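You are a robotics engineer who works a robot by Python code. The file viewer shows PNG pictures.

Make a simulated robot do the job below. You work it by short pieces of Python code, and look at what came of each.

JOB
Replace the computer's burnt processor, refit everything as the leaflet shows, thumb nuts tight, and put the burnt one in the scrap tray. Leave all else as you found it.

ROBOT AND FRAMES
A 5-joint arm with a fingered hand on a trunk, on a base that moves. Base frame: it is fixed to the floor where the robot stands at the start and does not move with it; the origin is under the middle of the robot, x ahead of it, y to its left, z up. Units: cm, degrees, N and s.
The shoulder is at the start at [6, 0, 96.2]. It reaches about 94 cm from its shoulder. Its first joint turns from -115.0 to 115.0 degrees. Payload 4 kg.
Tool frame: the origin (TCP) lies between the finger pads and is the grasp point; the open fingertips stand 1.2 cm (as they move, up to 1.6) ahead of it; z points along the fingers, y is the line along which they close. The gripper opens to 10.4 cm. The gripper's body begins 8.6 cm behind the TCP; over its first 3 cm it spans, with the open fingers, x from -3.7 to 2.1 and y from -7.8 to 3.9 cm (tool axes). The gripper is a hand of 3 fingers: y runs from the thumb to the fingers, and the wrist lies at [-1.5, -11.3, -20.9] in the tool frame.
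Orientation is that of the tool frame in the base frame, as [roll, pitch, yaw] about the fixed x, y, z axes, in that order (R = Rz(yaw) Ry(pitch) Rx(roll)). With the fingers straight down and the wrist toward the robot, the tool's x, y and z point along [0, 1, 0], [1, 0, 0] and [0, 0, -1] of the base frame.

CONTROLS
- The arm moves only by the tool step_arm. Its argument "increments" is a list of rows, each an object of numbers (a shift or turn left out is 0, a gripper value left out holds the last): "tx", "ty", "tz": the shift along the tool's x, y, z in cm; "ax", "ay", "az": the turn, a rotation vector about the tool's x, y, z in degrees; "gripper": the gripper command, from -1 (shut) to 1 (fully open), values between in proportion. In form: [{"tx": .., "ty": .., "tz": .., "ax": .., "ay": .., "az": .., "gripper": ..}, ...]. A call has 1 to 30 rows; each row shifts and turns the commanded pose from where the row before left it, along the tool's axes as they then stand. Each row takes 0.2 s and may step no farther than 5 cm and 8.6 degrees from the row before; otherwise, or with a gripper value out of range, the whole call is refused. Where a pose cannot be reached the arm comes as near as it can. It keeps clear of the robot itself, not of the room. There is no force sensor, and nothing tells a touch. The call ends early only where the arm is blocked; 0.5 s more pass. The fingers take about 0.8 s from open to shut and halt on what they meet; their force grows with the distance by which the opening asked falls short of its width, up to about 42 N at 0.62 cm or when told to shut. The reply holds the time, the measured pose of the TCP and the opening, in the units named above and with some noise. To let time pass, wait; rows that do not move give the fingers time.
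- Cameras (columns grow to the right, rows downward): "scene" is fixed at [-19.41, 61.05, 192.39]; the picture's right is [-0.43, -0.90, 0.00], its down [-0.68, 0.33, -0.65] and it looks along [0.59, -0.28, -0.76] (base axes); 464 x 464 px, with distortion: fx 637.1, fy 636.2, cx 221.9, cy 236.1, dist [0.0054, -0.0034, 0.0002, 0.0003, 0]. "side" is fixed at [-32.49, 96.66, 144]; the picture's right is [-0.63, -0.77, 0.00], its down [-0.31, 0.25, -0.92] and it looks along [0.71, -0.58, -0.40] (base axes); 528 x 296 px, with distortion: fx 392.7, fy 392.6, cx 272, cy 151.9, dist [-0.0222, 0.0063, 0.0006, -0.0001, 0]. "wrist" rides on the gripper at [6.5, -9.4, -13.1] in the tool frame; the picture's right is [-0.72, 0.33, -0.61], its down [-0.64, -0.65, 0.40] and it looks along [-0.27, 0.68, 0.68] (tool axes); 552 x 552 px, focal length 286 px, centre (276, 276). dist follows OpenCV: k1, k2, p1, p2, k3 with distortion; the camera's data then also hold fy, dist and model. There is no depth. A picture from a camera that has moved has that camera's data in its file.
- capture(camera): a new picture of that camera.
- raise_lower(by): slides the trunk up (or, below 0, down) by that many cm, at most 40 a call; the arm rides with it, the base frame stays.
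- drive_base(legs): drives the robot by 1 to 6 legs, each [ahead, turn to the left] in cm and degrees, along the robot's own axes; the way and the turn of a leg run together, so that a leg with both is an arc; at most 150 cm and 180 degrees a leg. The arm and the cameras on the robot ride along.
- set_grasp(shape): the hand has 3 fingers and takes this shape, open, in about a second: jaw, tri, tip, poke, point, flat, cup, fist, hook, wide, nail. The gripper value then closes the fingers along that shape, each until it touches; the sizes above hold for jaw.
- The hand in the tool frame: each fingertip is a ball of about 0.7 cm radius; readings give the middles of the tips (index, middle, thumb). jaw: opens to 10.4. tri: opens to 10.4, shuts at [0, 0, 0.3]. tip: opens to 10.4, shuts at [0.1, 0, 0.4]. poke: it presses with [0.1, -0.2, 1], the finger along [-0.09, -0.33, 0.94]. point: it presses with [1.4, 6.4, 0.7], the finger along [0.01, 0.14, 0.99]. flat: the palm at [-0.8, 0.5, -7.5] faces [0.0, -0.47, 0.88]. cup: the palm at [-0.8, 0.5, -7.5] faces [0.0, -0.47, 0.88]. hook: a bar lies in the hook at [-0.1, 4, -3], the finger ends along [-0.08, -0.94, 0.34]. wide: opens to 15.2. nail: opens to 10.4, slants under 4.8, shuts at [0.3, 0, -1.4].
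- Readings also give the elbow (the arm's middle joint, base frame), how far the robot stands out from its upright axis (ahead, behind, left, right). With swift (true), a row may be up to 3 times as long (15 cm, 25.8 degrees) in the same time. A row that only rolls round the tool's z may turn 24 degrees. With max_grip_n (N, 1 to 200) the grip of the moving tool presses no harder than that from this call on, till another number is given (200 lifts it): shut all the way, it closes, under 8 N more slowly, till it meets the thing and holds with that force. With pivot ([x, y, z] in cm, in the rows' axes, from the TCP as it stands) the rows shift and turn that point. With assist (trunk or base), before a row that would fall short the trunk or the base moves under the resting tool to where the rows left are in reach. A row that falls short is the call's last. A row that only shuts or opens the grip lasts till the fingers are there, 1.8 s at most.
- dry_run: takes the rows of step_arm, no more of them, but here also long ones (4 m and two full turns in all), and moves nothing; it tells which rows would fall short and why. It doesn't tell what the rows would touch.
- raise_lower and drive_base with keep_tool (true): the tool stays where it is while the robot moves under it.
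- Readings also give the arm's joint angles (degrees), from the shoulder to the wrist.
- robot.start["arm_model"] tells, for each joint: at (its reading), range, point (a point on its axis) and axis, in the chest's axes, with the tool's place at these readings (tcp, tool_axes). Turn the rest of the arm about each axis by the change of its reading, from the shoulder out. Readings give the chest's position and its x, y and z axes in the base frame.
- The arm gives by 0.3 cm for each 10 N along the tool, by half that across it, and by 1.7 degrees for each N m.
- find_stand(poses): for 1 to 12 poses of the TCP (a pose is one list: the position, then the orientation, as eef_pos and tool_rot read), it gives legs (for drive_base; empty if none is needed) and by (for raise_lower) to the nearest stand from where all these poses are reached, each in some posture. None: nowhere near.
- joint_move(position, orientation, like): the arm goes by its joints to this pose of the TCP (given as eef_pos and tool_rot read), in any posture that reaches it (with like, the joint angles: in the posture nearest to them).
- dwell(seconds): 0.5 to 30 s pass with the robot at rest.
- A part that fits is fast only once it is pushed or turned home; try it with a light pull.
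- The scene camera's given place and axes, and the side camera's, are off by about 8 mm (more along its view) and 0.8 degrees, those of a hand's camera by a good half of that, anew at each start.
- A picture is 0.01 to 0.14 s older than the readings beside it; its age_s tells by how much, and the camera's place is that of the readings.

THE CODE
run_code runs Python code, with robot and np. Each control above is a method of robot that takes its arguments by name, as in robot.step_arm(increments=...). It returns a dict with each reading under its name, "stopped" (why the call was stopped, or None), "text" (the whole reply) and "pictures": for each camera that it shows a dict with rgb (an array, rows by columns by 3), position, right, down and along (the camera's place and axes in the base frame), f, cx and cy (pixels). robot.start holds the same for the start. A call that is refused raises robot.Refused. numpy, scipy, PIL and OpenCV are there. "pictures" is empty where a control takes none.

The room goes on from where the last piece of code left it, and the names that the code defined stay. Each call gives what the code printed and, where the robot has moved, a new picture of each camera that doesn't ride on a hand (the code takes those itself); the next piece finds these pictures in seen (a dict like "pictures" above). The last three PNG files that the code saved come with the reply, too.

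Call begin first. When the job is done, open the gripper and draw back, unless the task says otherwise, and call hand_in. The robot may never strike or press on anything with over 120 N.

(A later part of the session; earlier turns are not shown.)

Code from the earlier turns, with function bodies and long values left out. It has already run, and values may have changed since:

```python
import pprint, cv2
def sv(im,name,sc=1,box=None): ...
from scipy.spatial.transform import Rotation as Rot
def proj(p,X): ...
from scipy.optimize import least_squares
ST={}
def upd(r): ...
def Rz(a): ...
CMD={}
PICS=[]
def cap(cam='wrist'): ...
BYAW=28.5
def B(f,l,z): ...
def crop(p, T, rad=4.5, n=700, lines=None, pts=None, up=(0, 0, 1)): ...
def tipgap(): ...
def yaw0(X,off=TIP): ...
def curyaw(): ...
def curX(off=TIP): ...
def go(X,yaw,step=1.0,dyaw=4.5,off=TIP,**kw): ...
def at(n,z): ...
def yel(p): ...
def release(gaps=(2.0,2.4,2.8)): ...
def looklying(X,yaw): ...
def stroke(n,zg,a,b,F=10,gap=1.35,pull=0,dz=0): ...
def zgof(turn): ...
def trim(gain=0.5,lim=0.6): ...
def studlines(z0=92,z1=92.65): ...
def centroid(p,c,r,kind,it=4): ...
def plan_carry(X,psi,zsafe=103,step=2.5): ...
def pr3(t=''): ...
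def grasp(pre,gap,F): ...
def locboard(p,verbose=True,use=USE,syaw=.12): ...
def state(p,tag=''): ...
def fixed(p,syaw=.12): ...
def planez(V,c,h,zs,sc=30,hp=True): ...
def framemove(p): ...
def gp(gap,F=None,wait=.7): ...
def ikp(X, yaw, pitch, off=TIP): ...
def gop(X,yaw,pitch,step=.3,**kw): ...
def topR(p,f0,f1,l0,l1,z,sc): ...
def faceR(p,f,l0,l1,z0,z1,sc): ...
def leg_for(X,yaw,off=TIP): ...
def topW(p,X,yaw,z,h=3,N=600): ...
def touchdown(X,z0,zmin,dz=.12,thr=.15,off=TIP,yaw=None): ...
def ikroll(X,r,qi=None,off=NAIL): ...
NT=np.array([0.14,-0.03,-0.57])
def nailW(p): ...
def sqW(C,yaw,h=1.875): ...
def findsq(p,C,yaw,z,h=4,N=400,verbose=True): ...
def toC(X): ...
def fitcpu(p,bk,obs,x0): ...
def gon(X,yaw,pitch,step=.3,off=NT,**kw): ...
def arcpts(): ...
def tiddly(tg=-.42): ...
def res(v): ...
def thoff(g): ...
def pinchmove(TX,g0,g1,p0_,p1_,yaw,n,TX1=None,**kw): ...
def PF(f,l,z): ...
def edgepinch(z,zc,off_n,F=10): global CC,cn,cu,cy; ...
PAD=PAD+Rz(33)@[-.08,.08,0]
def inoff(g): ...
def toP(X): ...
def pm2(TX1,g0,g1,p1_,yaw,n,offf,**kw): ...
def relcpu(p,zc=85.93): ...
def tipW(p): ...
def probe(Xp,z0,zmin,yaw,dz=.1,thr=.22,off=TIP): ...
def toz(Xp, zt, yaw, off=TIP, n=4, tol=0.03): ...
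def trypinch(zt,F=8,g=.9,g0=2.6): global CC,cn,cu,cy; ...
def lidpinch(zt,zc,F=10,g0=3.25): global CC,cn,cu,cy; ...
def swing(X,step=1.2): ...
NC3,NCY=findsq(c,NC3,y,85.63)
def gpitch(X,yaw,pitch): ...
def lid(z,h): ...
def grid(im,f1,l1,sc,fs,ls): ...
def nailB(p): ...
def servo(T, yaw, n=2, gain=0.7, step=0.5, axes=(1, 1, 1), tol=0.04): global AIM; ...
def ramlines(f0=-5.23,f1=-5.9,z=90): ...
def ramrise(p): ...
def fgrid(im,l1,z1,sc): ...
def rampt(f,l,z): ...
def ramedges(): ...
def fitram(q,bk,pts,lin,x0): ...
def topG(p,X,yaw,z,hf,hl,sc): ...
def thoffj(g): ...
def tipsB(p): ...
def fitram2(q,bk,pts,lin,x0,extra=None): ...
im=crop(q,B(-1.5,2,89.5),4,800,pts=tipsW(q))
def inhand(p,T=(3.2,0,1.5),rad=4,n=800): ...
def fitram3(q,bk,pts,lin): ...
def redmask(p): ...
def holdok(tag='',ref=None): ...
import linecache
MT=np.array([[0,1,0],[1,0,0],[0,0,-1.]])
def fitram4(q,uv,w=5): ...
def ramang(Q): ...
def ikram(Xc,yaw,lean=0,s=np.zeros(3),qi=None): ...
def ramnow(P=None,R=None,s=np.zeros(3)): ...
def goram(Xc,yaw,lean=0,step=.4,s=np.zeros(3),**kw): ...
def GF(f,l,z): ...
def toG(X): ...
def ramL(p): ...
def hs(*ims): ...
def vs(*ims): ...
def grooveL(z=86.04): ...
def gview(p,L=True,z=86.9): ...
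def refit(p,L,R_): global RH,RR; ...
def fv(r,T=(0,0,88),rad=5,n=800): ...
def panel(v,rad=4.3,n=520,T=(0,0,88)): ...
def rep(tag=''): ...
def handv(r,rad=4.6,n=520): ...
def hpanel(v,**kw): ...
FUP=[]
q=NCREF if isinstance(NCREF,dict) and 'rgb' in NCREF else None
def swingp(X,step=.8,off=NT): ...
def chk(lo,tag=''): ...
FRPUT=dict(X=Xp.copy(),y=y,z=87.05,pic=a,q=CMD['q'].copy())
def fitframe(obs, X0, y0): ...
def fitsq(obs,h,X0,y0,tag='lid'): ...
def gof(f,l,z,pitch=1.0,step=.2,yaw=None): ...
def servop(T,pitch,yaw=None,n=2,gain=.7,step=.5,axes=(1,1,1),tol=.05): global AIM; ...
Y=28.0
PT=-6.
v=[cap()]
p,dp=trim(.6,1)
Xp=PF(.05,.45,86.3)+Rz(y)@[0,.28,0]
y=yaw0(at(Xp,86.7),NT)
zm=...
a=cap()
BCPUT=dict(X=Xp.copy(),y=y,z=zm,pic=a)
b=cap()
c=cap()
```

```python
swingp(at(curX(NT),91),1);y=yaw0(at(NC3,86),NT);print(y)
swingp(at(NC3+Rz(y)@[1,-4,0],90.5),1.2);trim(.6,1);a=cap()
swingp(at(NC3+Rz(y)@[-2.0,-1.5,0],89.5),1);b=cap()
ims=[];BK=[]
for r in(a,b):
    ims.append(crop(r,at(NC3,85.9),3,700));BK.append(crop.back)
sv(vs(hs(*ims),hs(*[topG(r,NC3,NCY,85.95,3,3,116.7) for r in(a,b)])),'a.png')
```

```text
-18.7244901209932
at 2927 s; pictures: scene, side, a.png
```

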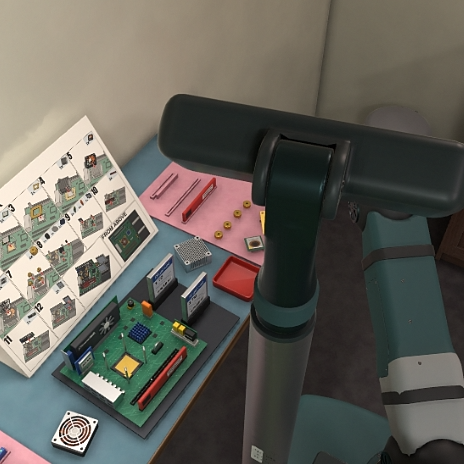

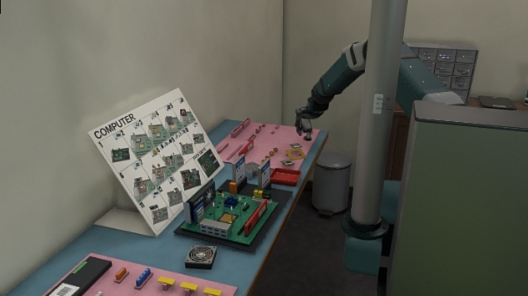

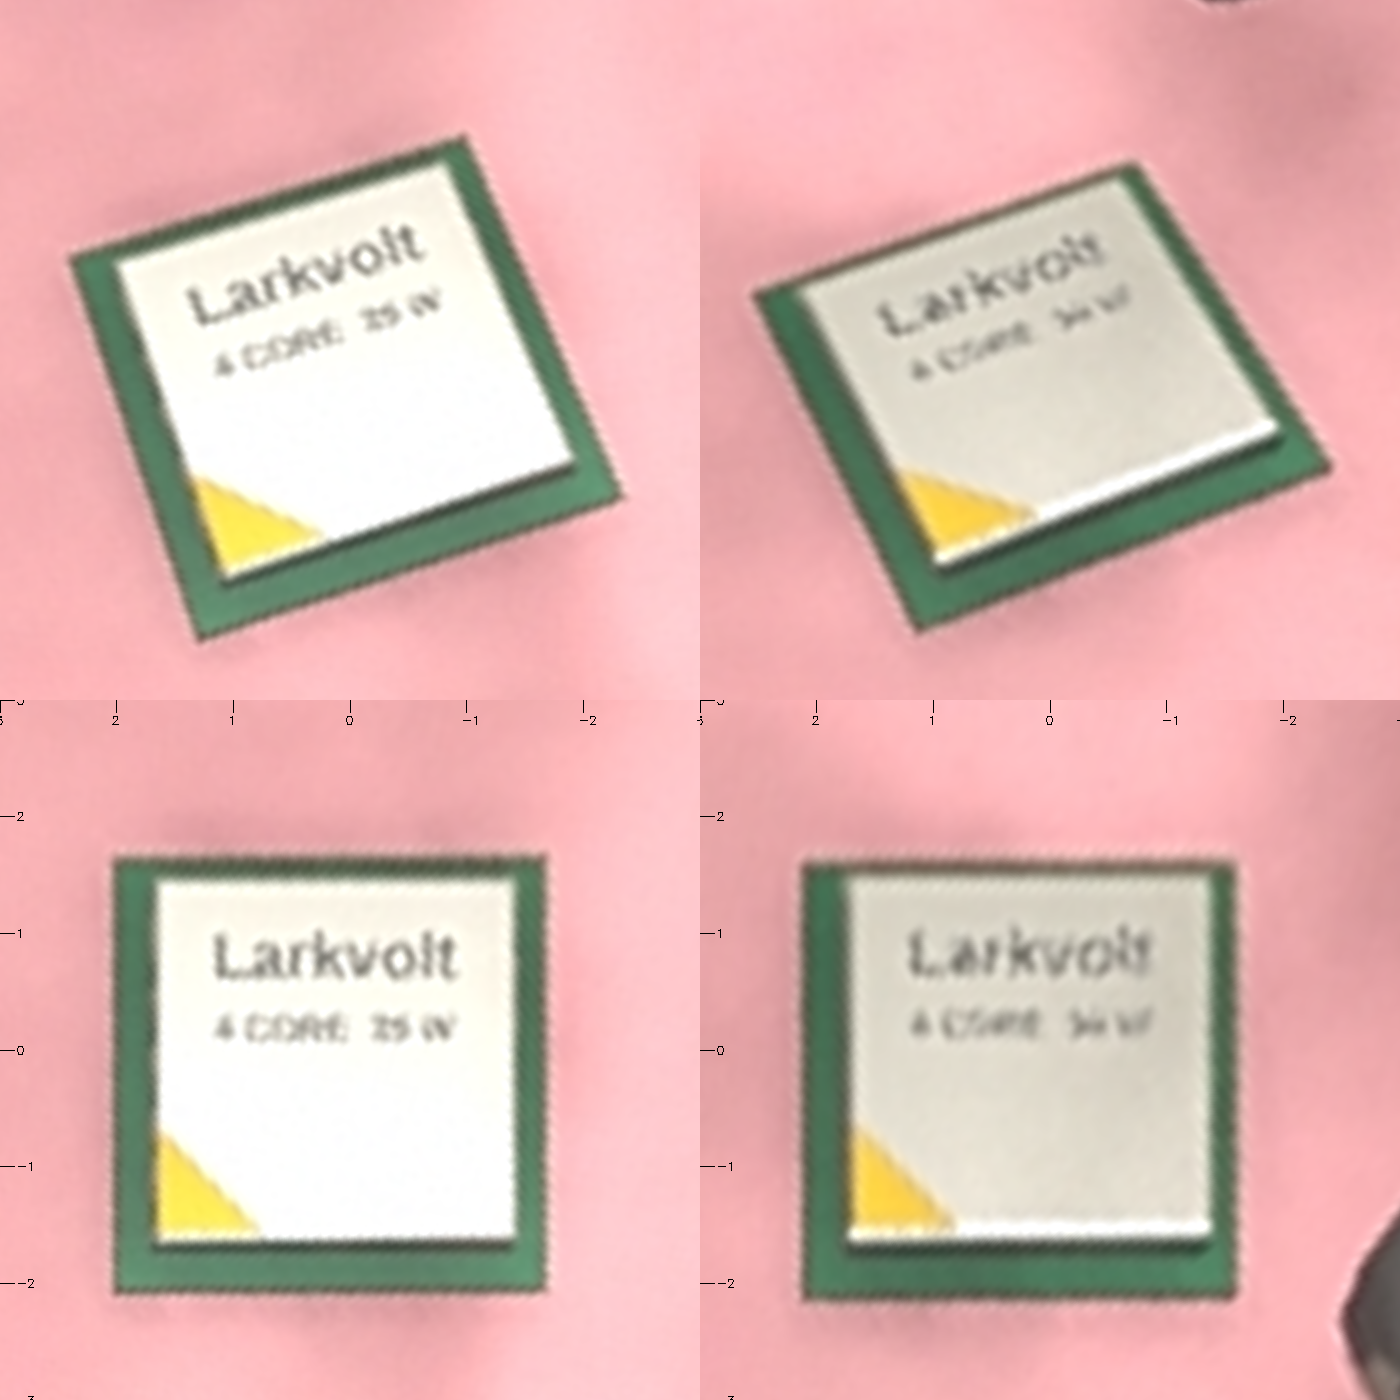

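```python
NC4=at(NC3+Rz(NCY)@[-.08,.15,0],85.95);y=yaw0(at(NC4,85.9),NT);gp(3.25,10,.5)
Xp=NC4+Rz(y)@[-.05,.12,0]
go(at(Xp,88.5),y,step=.8,off=NT);trim(.6);go(at(Xp,87.2),y,step=.4,off=NT);trim(.5);a=cap()
go(at(Xp,86.5),y,step=.3,off=NT);b=cap();print(b['tool'][0]-CMD['p'])
def wide(r,rad=5.5,n=780,T=(0,-2,-.5)):
    P,R=r['tool'];return crop(r,P+R@np.array(T),rad,n)
sv(vs(hs(wide(a),wide(b)),hs(*[topG(r,NC4,y,85.95,3,3,130) for r in(a,b)])),'a.png');print(Rz(-y)@(nailW(a)-NC4),Rz(-y)@(nailW(b)-NC4))
```

```text
[-0.1  -0.06  0.01]
[-0.    0.18  1.22] [-0.12  0.03  0.56]
at 2931 s; pictures: scene, side, a.png
```

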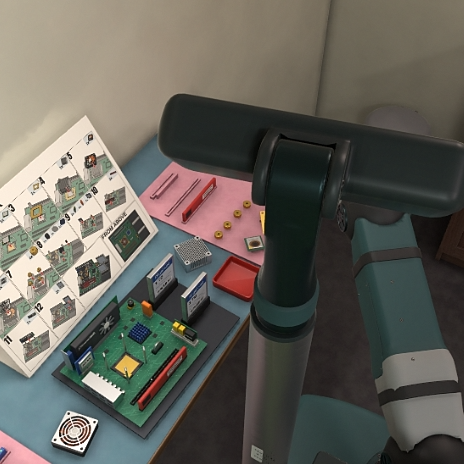

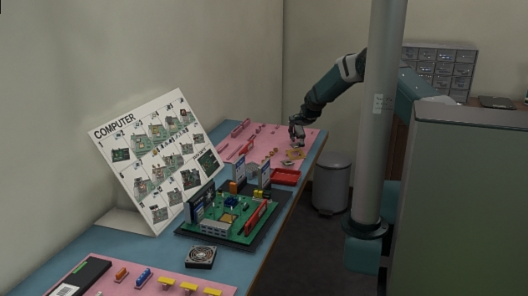

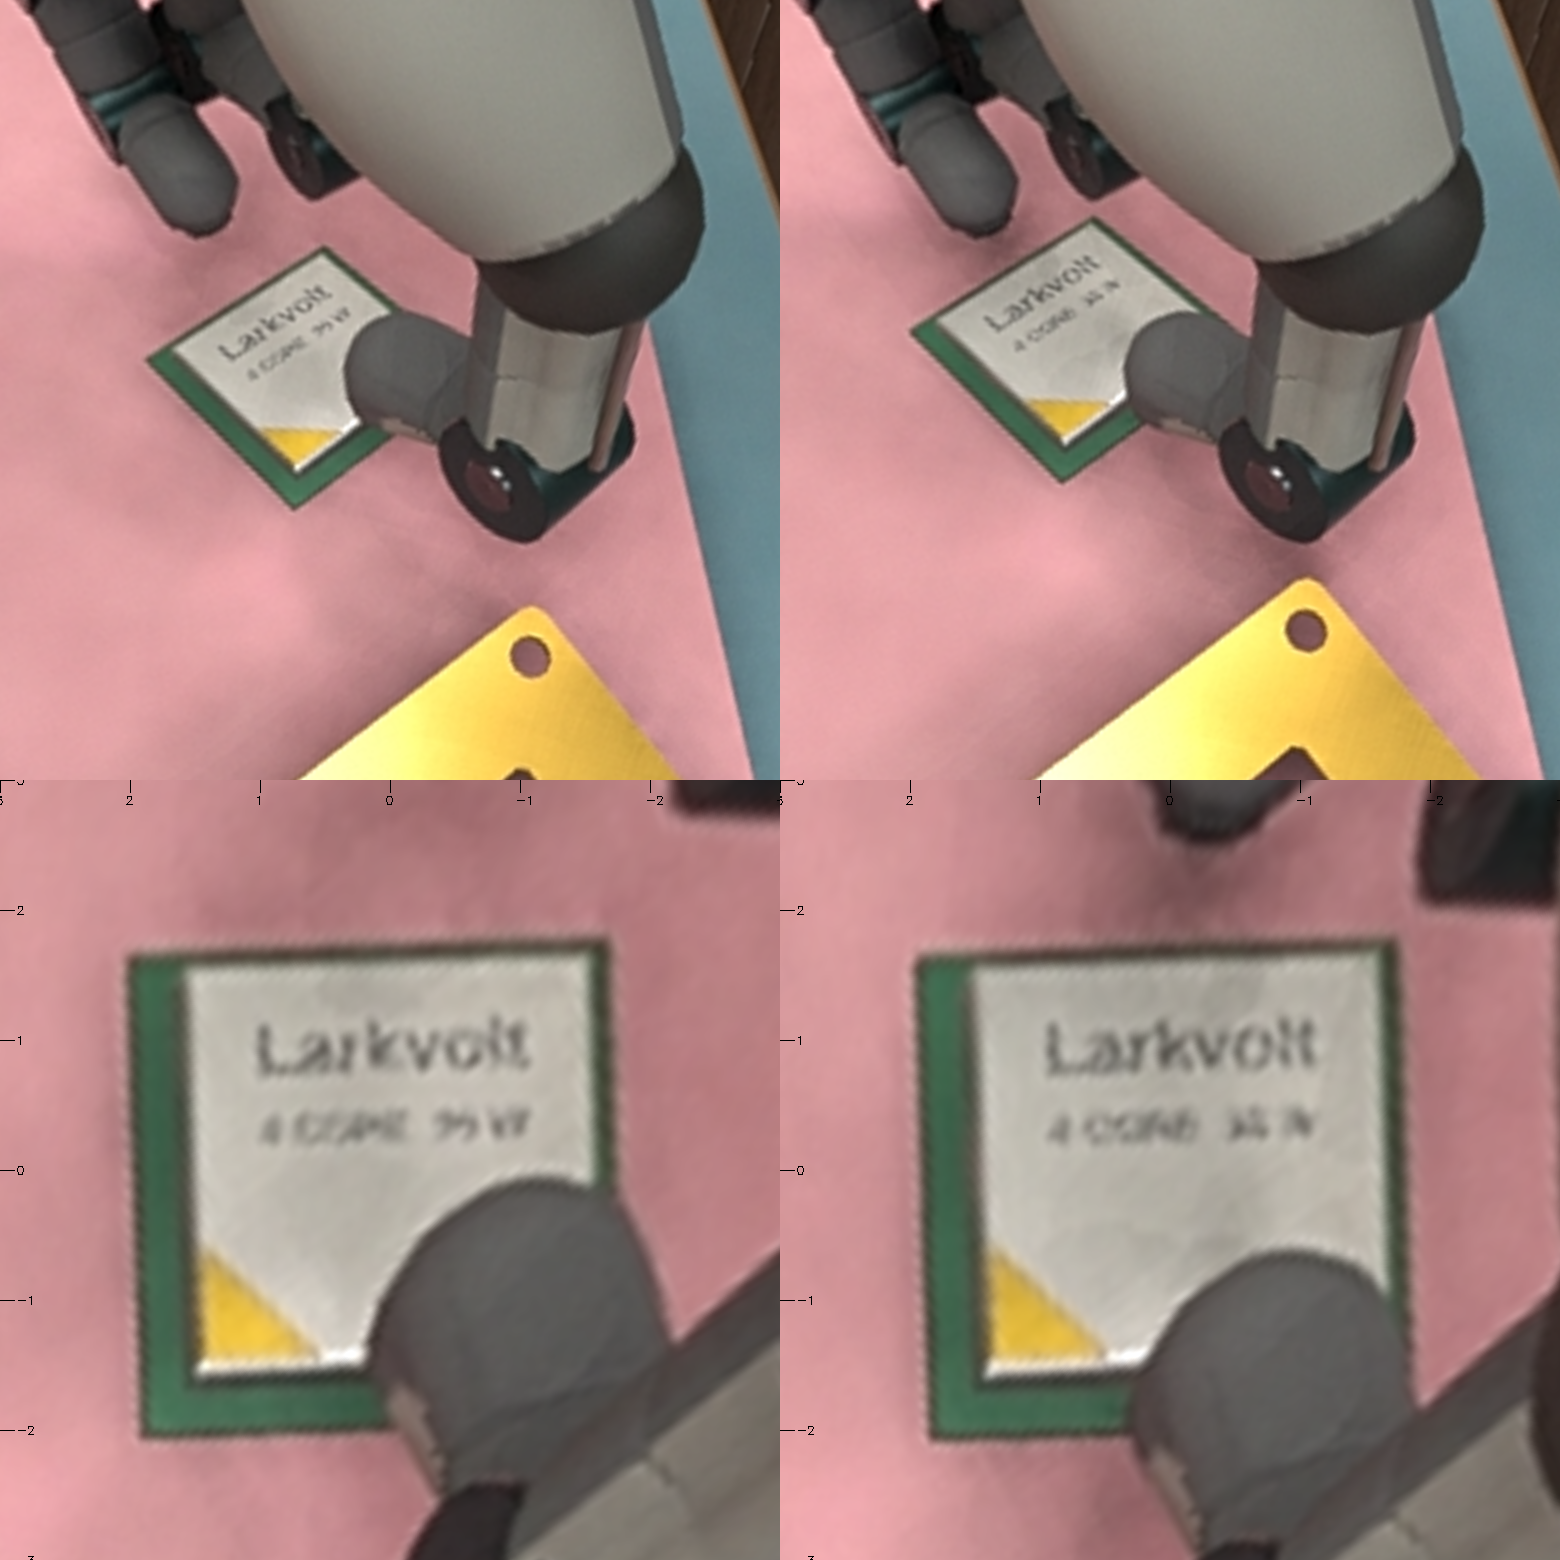

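```python
Xp=NC4+Rz(y)@[0,.1,0]
z=toz(Xp,85.8,y,NT,n=5);v=[cap()];print(Rz(-y)@(nailW(v[0])-NC4))
gp(1.6,10,.5);pr3('shut');v.append(cap())
if ST['finger_gap']>2.3:
    go(at(Xp+Rz(y)@[.05,0,0],86.6),y,step=.15,off=NT);upd(robot.dwell(seconds=1));pr3('lift');v.append(cap())
sv(vs(hpanel(v,rad=3.4),hs(*[wide(r,n=520) for r in v])),'a.png')
```

```text
z 85.79 cmd 85.82
[-0.11 -0.   -0.16]
shut 1.61 1.75 [[0.25, 1.49, -1.39], [-0.89, -0.4, -4.74], [0.29, -1.66, -1.51]] 2934.9
at 2935 s; pictures: scene, side, a.png
```

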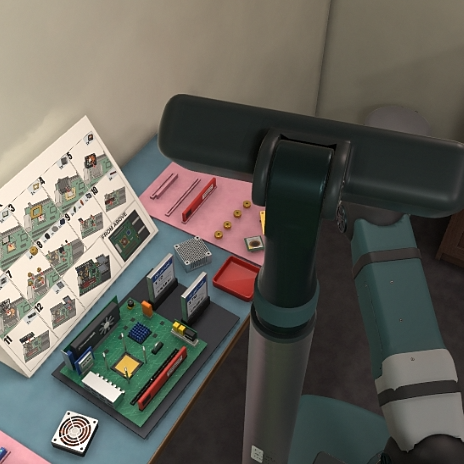

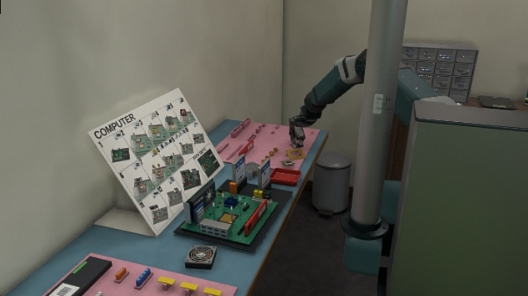

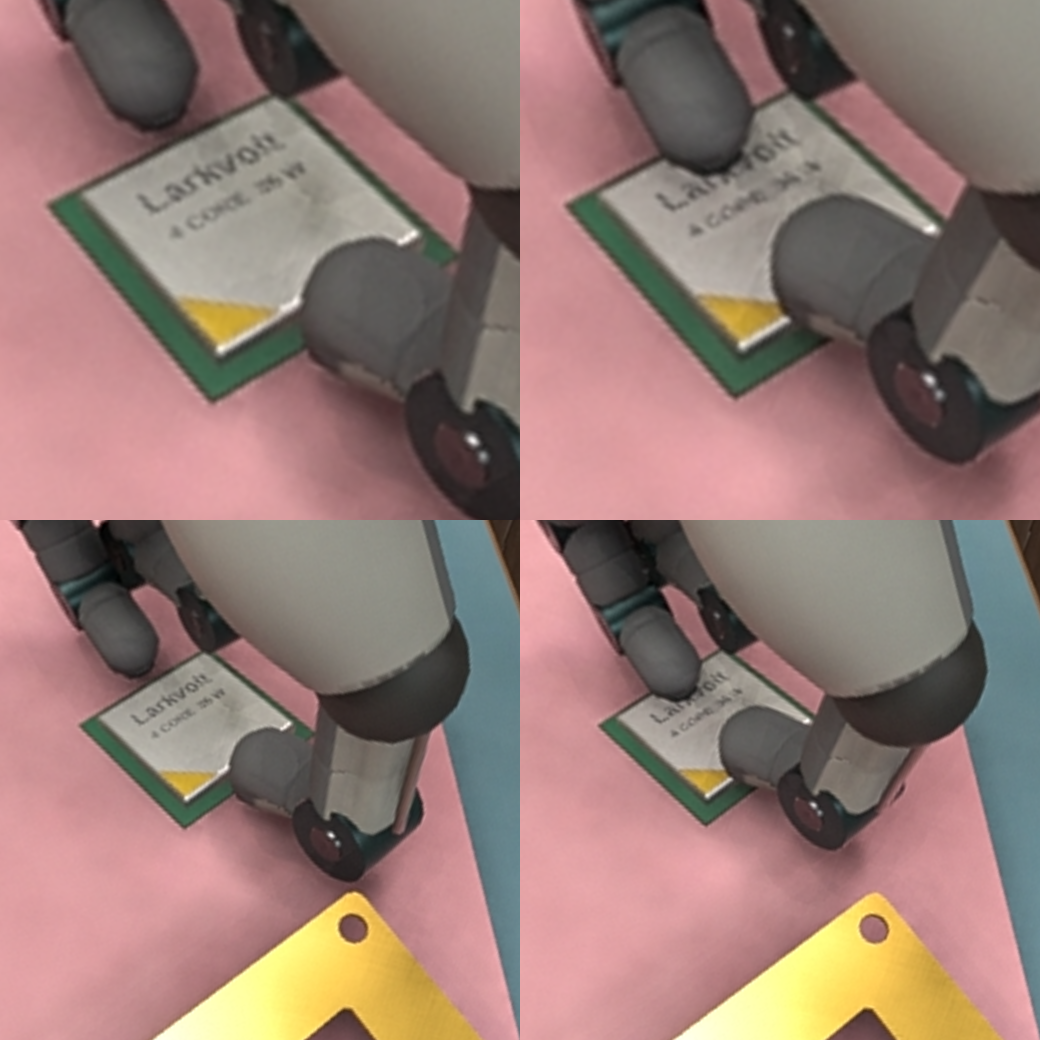

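```python
Xp=NC4+Rz(y)@[.05,.15,0]
for zc in np.arange(85.85,85.3,-.09):
    go(at(Xp,zc),y,off=NT);zm=np.mean([nailW(cap())[2] for _ in range(2)]);print(round(zc,2),round(zm,2))
    if zm-zc>.15:break
go(at(Xp,86.1),y,off=NT);gp(3.2,10,.5);pr3()
```

```text
85.85 85.94
85.76 85.97
 3.23 3.4 [[0.2, 2.38, -1.4], [-0.89, -0.4, -4.74], [0.13, -2.42, -1.42]] 2938.1
at 2938 s; pictures: scene, side
```

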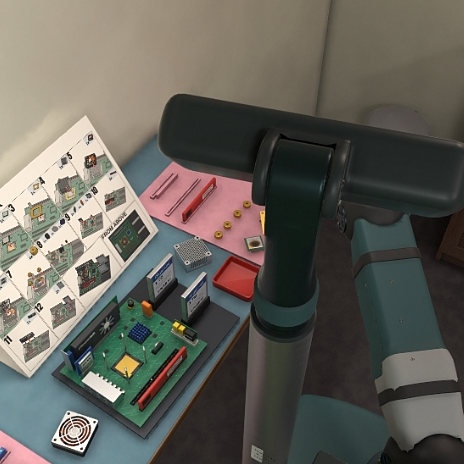

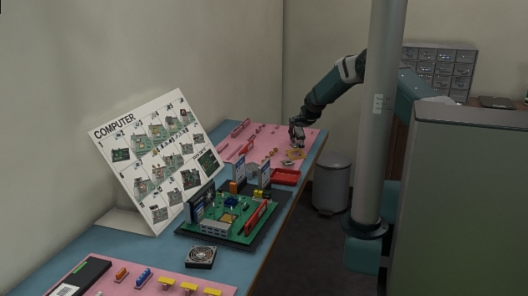

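```python
for zc in np.arange(85.8,85.35,-.08):
    go(at(Xp,zc),y,off=NT);zm=np.mean([nailW(cap())[2] for _ in range(2)]);print(round(zc,2),round(zm,2))
    if zm-zc>.1 or zm<85.62:break
v=[cap()];print(Rz(-y)@(nailW(v[0])-NC4))
gp(1.6,10,.5);pr3('shut');v.append(cap())
if ST['finger_gap']>2.3:
    go(at(Xp+Rz(y)@[.05,0,0],86.5),y,step=.15,off=NT);upd(robot.dwell(seconds=1));pr3('lift');v.append(cap())
sv(vs(hpanel(v,rad=3.4),hs(*[wide(r,n=520) for r in v])),'a.png')
```

```text
85.8 85.75
85.72 85.61
[ 0.02  0.05 -0.34]
shut 3.04 3.05 [[0.19, 2.26, -1.41], [-0.87, -0.28, -5.78], [0.2, -2.19, -1.49]] 2941.2
lift 3.02 2.97 [[0.21, 2.18, -1.41], [-0.87, -0.28, -5.78], [0.2, -2.19, -1.49]] 2943.6
at 2944 s; pictures: scene, side, a.png
```

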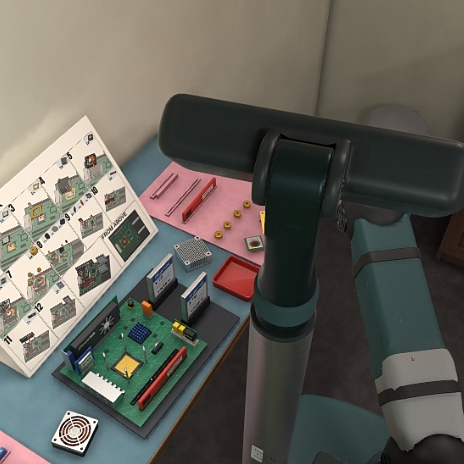

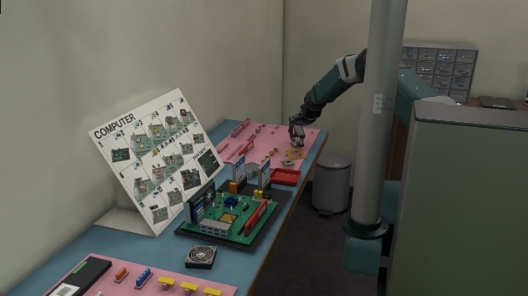

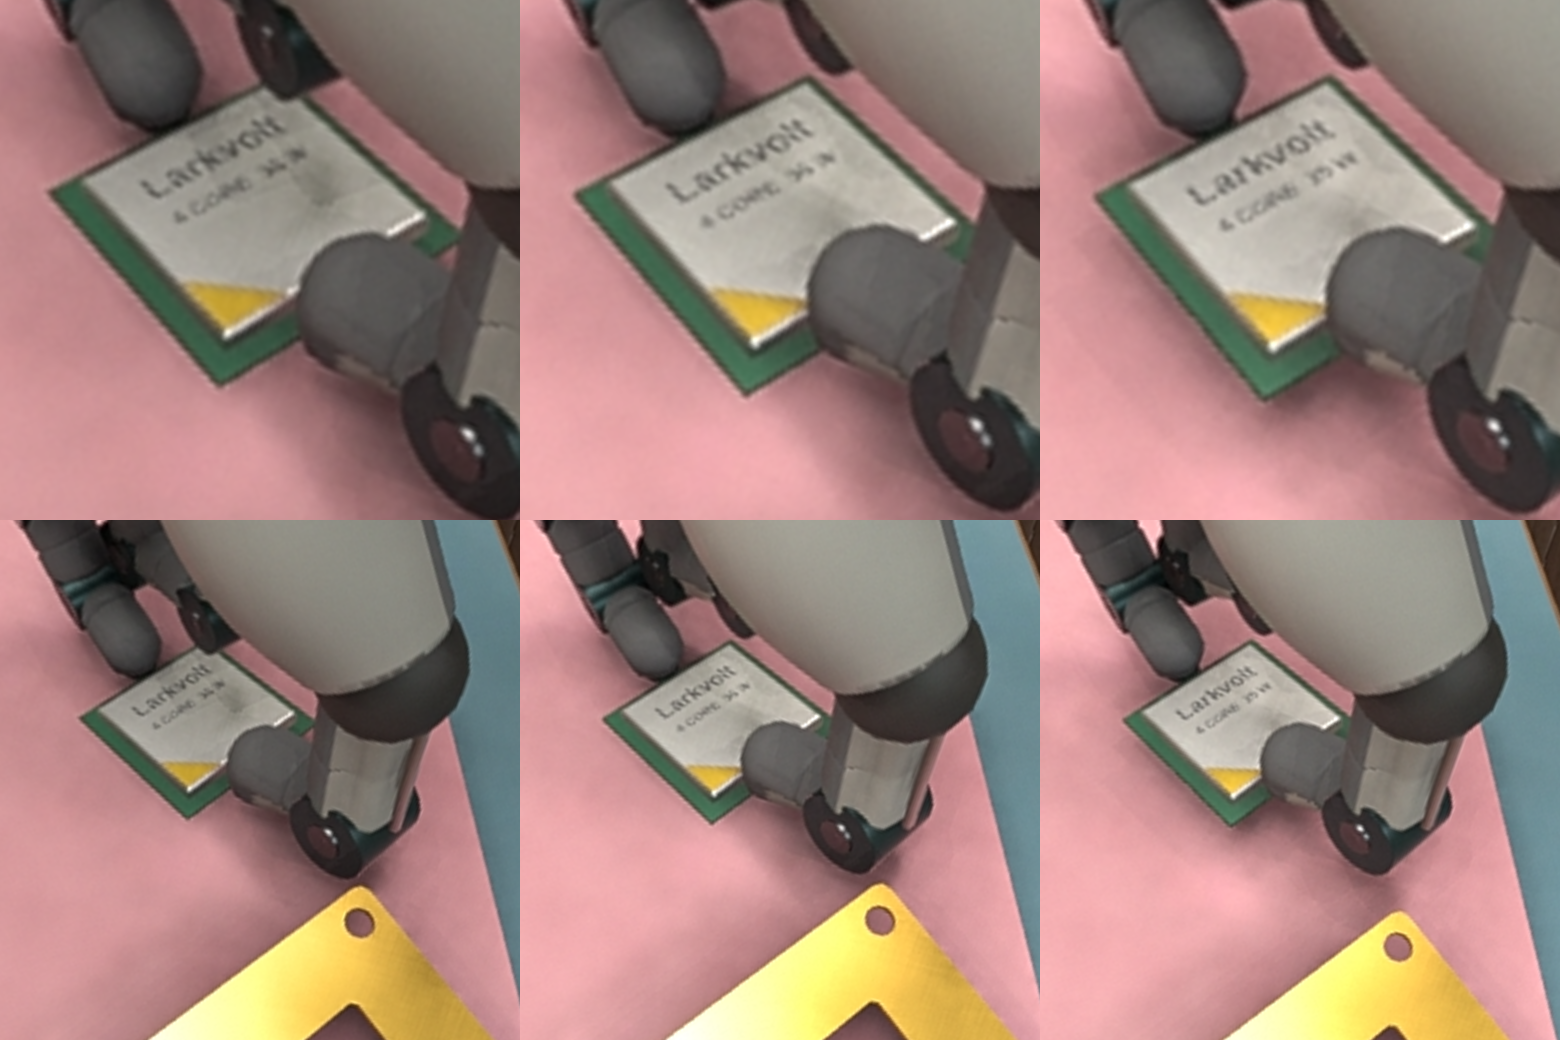

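```python
a=v[-1];upd(robot.dwell(seconds=6));pr3();b=cap()
go(at(Xp+Rz(y)@[.6,0,0],87.2),y,step=.5,off=NT);go(at(Xp+Rz(y)@[.6,0,0],86.6),y,step=.5,off=NT);upd(robot.dwell(seconds=4));pr3();c=cap()
def raw(r,box=(200,250,330,400),sc=4): return cv2.resize(r['rgb'][box[1]:box[3],box[0]:box[2]],None,fx=sc,fy=sc,interpolation=cv2.INTER_CUBIC)
sv(hs(raw(a),raw(b),raw(c)),'a.png')
```

```text
2.99 3.05 [[0.19, 2.26, -1.39], [-0.87, -0.22, -5.93], [0.2, -2.19, -1.49]] 2949.6
 2.99 3.05 [[0.19, 2.26, -1.39], [-0.87, -0.22, -5.93], [0.2, -2.19, -1.49]] 2955.2
at 2955 s; pictures: scene, side, a.png
```

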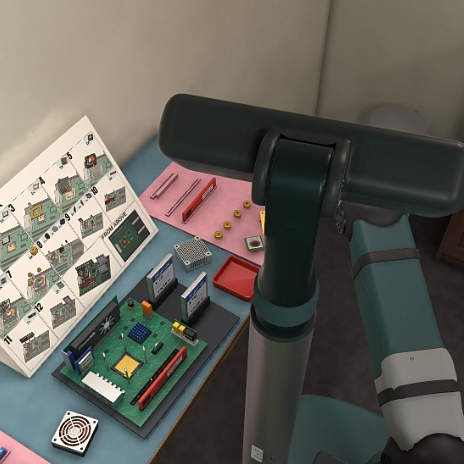

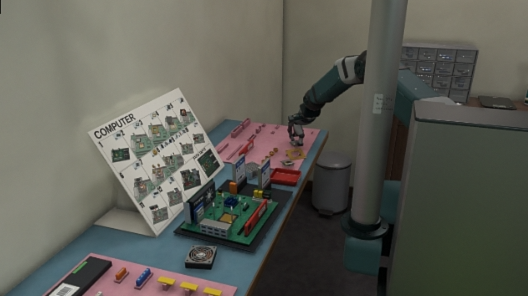

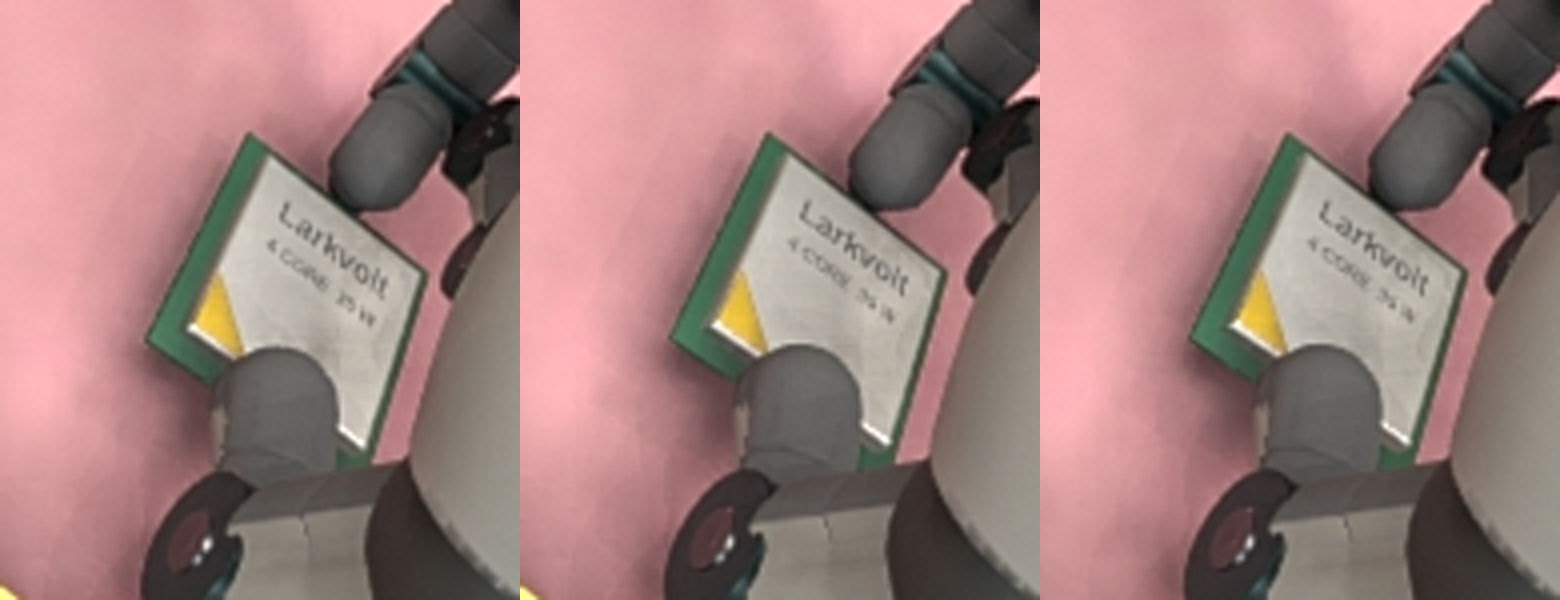

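```python
NHOLD=c
swingp(at(curX(NT),89.5),.6);chk(2.6)
swingp(B(-2,-36,93),1);chk(2.6)
swingp(B(-2,-24,98.3),1);chk(2.6)
swingp(B(-1,0,98.3),1);chk(2.6)
swingp(B(-.1,.1,95.5),.7);chk(2.6);p,dp=trim(.7,1);print(dp)
AIM=np.array([-.1,0,.15]);p=servop([0,.1,94.3],0,BYAW,2);q=fixed(p)
im=crop(q,q['tool'][0]+q['tool'][1]@[0,0,-.8],2.8,800);bk=crop.back
sv(hs(im,crop(q,B(0,0,87.2),3.2,800)),'a.png')
```

```text
1.81 1.77 [ -0.09 -55.64  89.5 ]
Traceback (most recent call last):
  File "code257", line 2, in <module>
    swingp(at(curX(NT),89.5),.6);chk(2.6)
                                 ~~~^^^^^
  File "code237", line 8, in chk
    if ST['finger_gap']<lo: raise RuntimeError('slipped')
                            ^^^^^^^^^^^^^^^^^^^^^^^^^^^^^
RuntimeError: slipped
at 2957 s; pictures: scene, side
```

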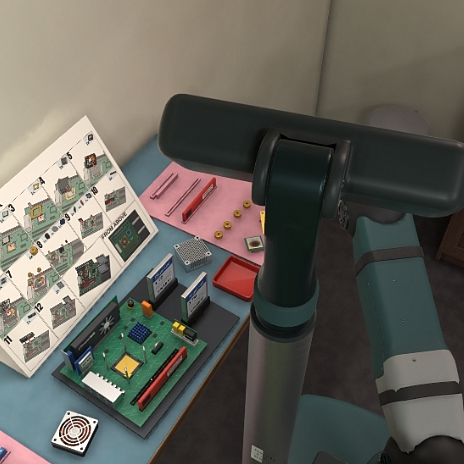

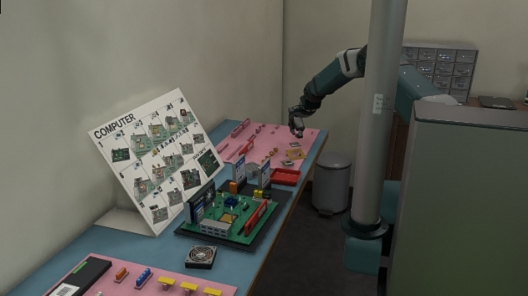

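```python
a=cap();pr3();swingp(at(NC3+Rz(y)@[1,-4,0],90.5),1.2);b=cap()
sv(hs(cv2.resize(a['rgb'],(828,828)),cv2.resize(b['rgb'],(828,828))),'a.png')
```

```text
1.81 1.77 [[0.27, 1.5, -1.38], [-0.81, -0.38, -4.77], [0.21, -1.67, -1.63]] 2956.6
at 2958 s; pictures: scene, side, a.png
```

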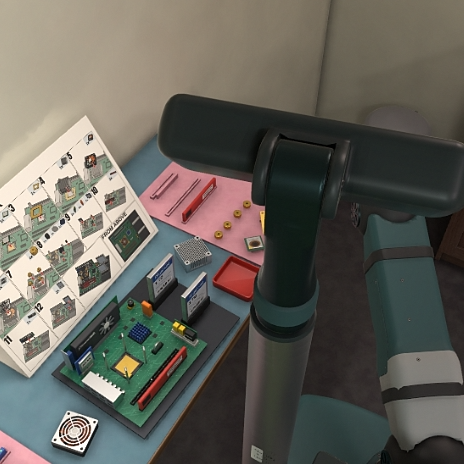

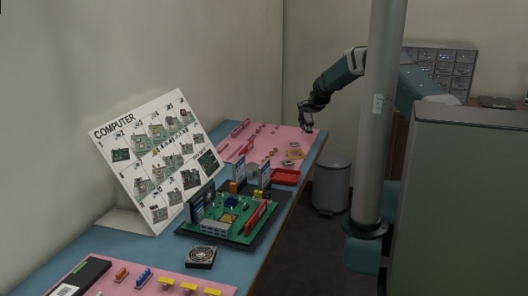

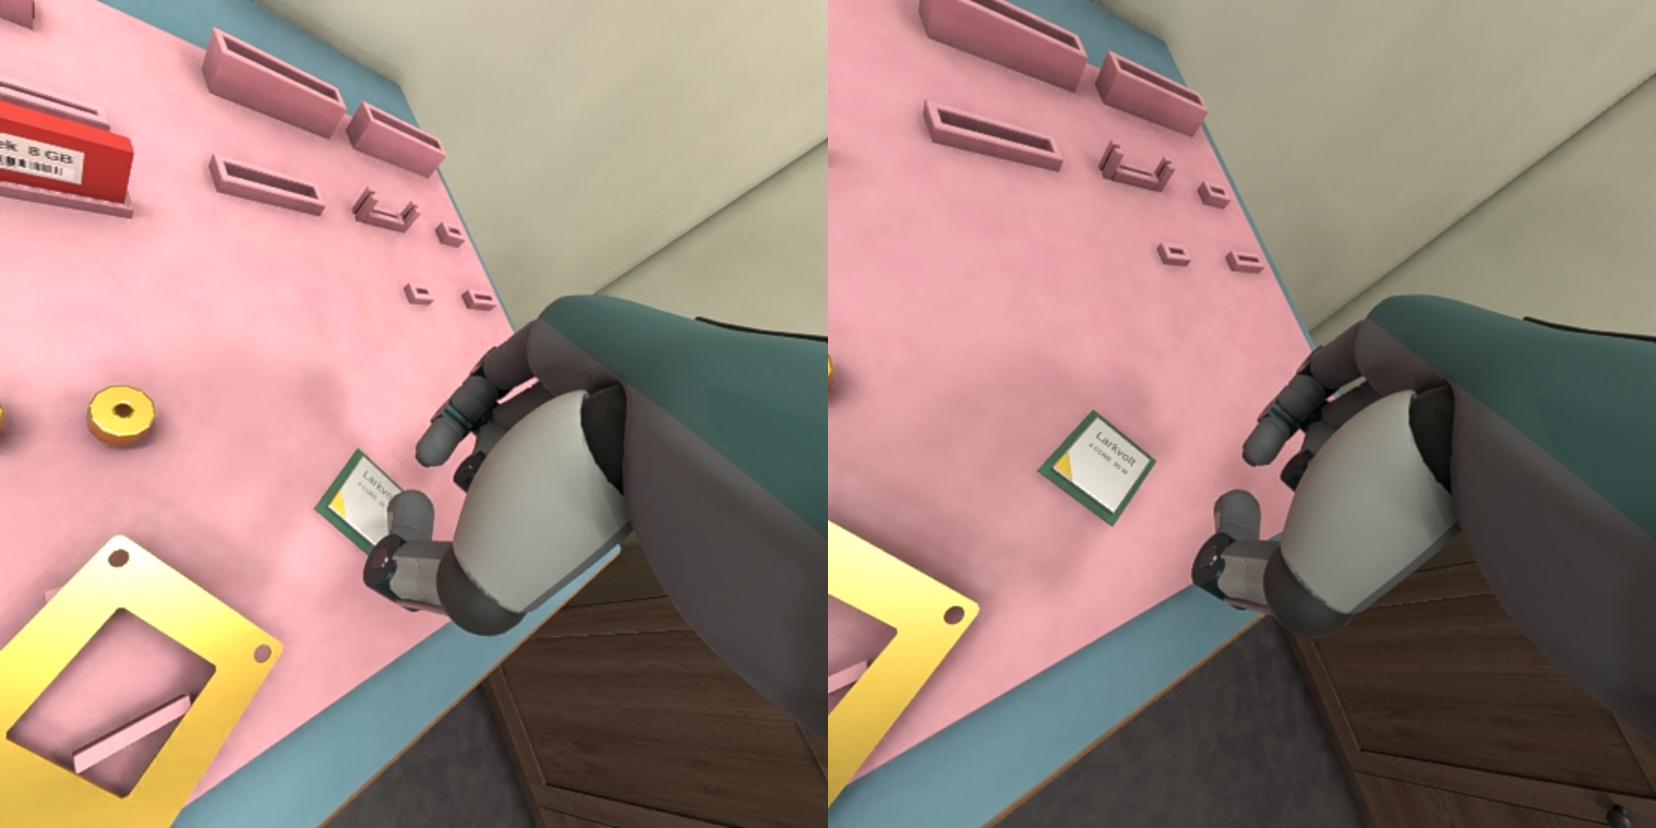

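```python
ks=sorted([k for k in linecache.cache if k.startswith('code')],key=lambda s:int(s[4:]))
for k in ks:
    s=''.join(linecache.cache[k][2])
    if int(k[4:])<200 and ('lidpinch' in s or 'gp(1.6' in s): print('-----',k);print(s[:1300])
sv(hs(topG(a,NC4,y,85.95,3,3,130),topG(b,NC4,y,85.95,3,3,130)),'a.png')
```

```text
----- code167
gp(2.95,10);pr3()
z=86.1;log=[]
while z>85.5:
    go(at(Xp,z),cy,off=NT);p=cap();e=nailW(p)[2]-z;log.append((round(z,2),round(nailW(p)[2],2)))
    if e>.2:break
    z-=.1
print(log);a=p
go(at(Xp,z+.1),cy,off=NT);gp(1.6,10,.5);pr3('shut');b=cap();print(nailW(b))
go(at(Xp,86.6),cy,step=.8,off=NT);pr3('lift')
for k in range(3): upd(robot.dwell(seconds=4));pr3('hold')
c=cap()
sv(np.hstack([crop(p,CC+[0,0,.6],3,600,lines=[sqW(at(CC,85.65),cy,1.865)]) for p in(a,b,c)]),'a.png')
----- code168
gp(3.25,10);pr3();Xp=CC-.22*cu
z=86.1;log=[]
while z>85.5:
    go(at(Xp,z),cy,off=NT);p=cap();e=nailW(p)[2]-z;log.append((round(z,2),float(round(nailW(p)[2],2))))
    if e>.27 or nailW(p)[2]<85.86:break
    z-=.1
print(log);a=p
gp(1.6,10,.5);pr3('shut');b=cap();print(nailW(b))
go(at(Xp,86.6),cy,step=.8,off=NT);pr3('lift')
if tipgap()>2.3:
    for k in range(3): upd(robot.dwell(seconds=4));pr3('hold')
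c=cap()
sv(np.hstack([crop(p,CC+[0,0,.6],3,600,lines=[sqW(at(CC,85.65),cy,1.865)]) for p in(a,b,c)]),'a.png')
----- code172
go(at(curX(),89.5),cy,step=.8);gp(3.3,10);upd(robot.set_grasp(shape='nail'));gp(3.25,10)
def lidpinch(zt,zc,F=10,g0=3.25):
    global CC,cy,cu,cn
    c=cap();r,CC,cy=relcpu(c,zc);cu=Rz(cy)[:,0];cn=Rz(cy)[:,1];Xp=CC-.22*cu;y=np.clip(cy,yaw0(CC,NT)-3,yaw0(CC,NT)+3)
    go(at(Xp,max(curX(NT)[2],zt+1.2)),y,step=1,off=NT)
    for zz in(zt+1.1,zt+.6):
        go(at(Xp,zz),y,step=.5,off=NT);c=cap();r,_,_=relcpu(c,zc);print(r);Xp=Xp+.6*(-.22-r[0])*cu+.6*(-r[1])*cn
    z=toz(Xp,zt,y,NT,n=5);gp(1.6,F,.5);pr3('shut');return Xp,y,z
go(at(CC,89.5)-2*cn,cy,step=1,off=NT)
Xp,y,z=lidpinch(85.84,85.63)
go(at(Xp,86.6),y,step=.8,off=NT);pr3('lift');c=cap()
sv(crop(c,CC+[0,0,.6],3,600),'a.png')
at 2958 s; pictures: a.png
```

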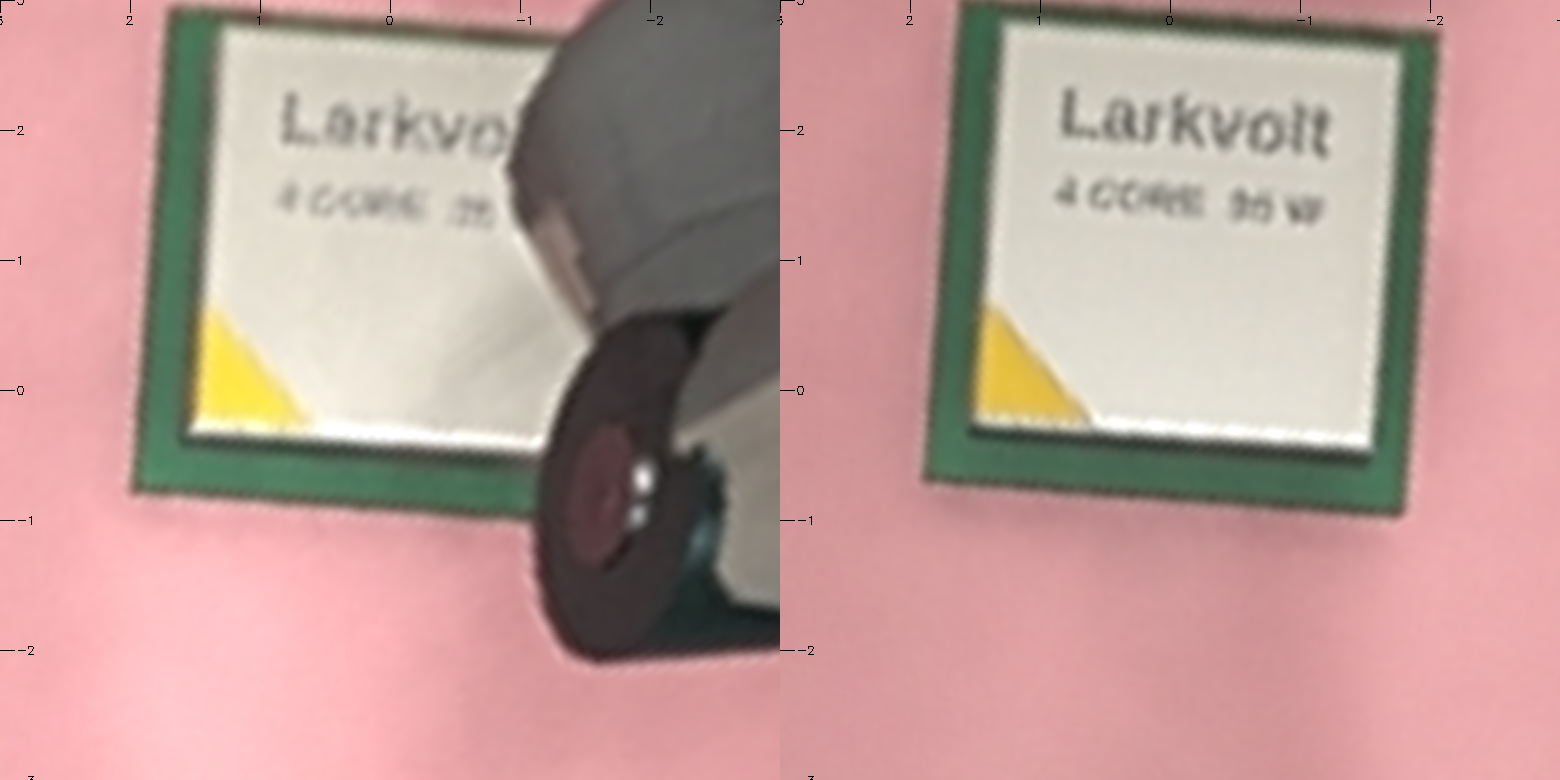

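```python
cands=[r for r in PICS[-80:] if abs(nailW(r)[2]-88.5)<.2 and np.linalg.norm(nailW(r)[:2]-PAD[:2])<.5]
GOOD=cands[0];print(len(cands),GOOD['tips'],NHOLD['tips'])
sv(hs(raw(GOOD,(215,262,325,382),7),raw(NHOLD,(215,262,325,382),7)),'a.png')
```

```text
1 [[ 0.14  2.17 -1.35]
 [-0.91 -0.34 -5.54]
 [ 0.27 -2.31 -1.47]] [[ 0.19  2.26 -1.39]
 [-0.87 -0.22 -5.93]
 [ 0.2  -2.19 -1.49]]
at 2958 s; pictures: a.png
```

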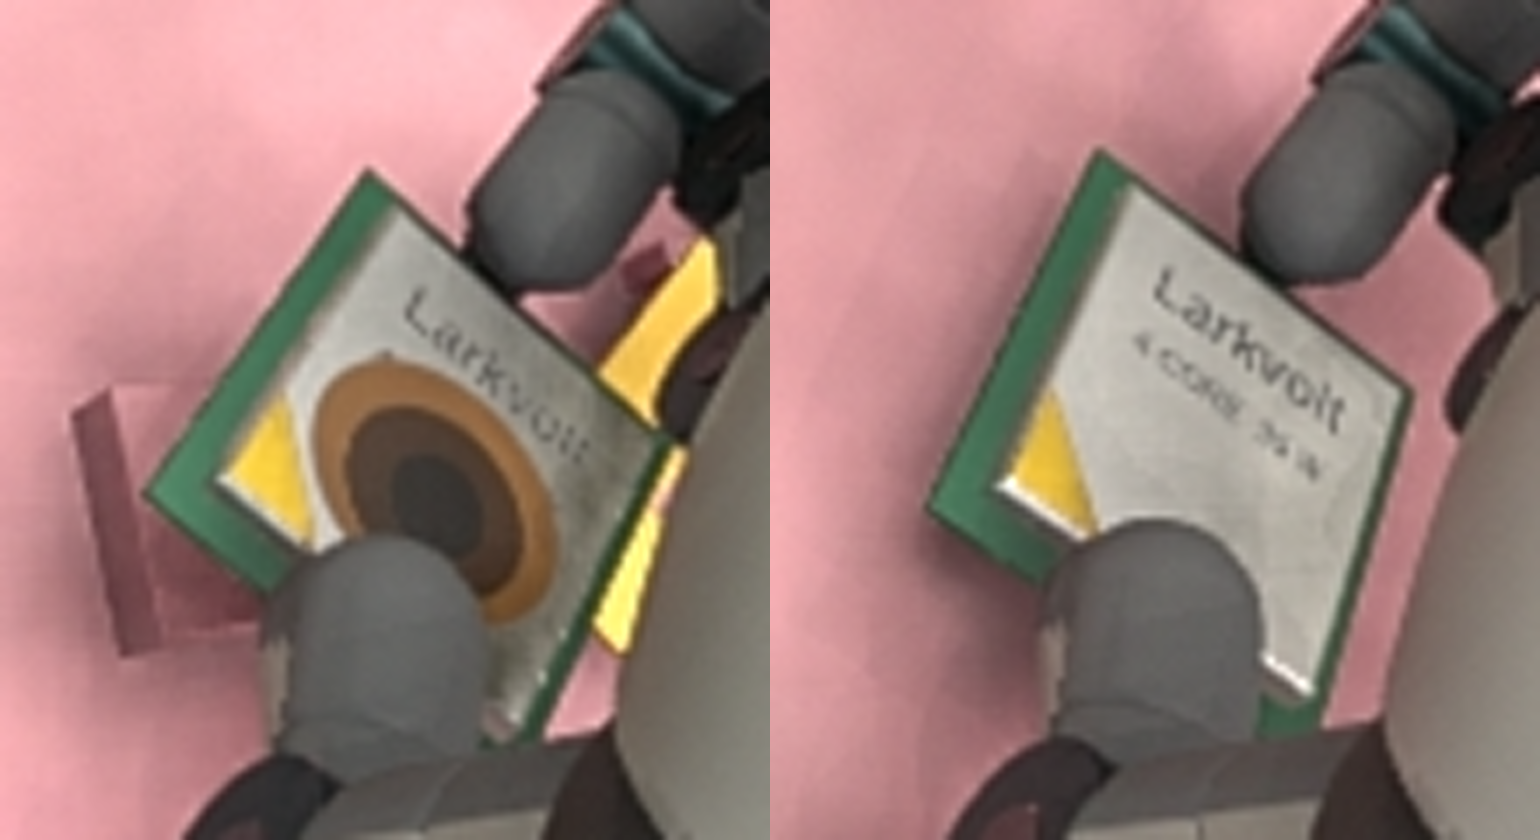

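```python
CM=dict(BL=[1.55,1.55,0],BR=[1.55,-1.55,0],FL=[-1.55,1.55,0],FR=[-1.55,-1.55,0],sBL=[1.865,1.865,-.25],sFL=[-1.865,1.865,-.28],sBR=[1.865,-1.865,-.25],sFR=[-1.865,-1.865,-.28])
def fithand(q,uv,M=CM,f0=0,w=4,z0=.8):
    P,R=q['tool']
    def loc(v): return MT@v[:3],MT@Rz(v[5])@Rot.from_euler('yx',[-v[3],v[4]],degrees=True).as_matrix()
    def res(v):
        t,Q=loc(v);return np.concatenate([proj(q,P+R@(t+Q@np.array(M[k])))-u for k,u in uv.items()]+[[w*(v[0]-f0)]])
    o=least_squares(res,[0,0,z0,0,0,0]);print('fwd,left,up',o.x[:3],'back-up/left-up/yaw',o.x[3:],'rms',np.sqrt(np.mean(o.fun**2)).round(2));return loc(o.x)
def unraw(d,box=(215,262),sc=7,dx=0): return {k:np.array([(u[0]-dx+.5)/sc-.5+box[0],(u[1]+.5)/sc-.5+box[1]]) for k,u in d.items()}
fithand(GOOD,unraw(dict(BL=(404,211),BR=(657,441),FR=(521,724),FL=(219,481),sBL=(367,169),sFL=(143,494))))
fithand(NHOLD,unraw(dict(BL=(1130,185),BR=(1398,396),FR=(1311,693),FL=(997,485),sBL=(1101,148),sFL=(927,508)),dx=770))
# frame holds, for comparison
for r,d in[(FUP[-1],dict(BL=(70,210),FL=(213,417))),]: pass
sv(hs(raw(FUP[-1],(170,230,350,420),4),raw(FRPUT['pic'],(170,230,350,420),4)),'a.png')
```

```text
fwd,left,up [-0.06 -0.18  0.79] back-up/left-up/yaw [ 3.6  -5.34 -5.34] rms 0.54
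fwd,left,up [-0.01  0.03  0.91] back-up/left-up/yaw [-0.26 -2.3   2.33] rms 0.39
at 2958 s; pictures: a.png
```

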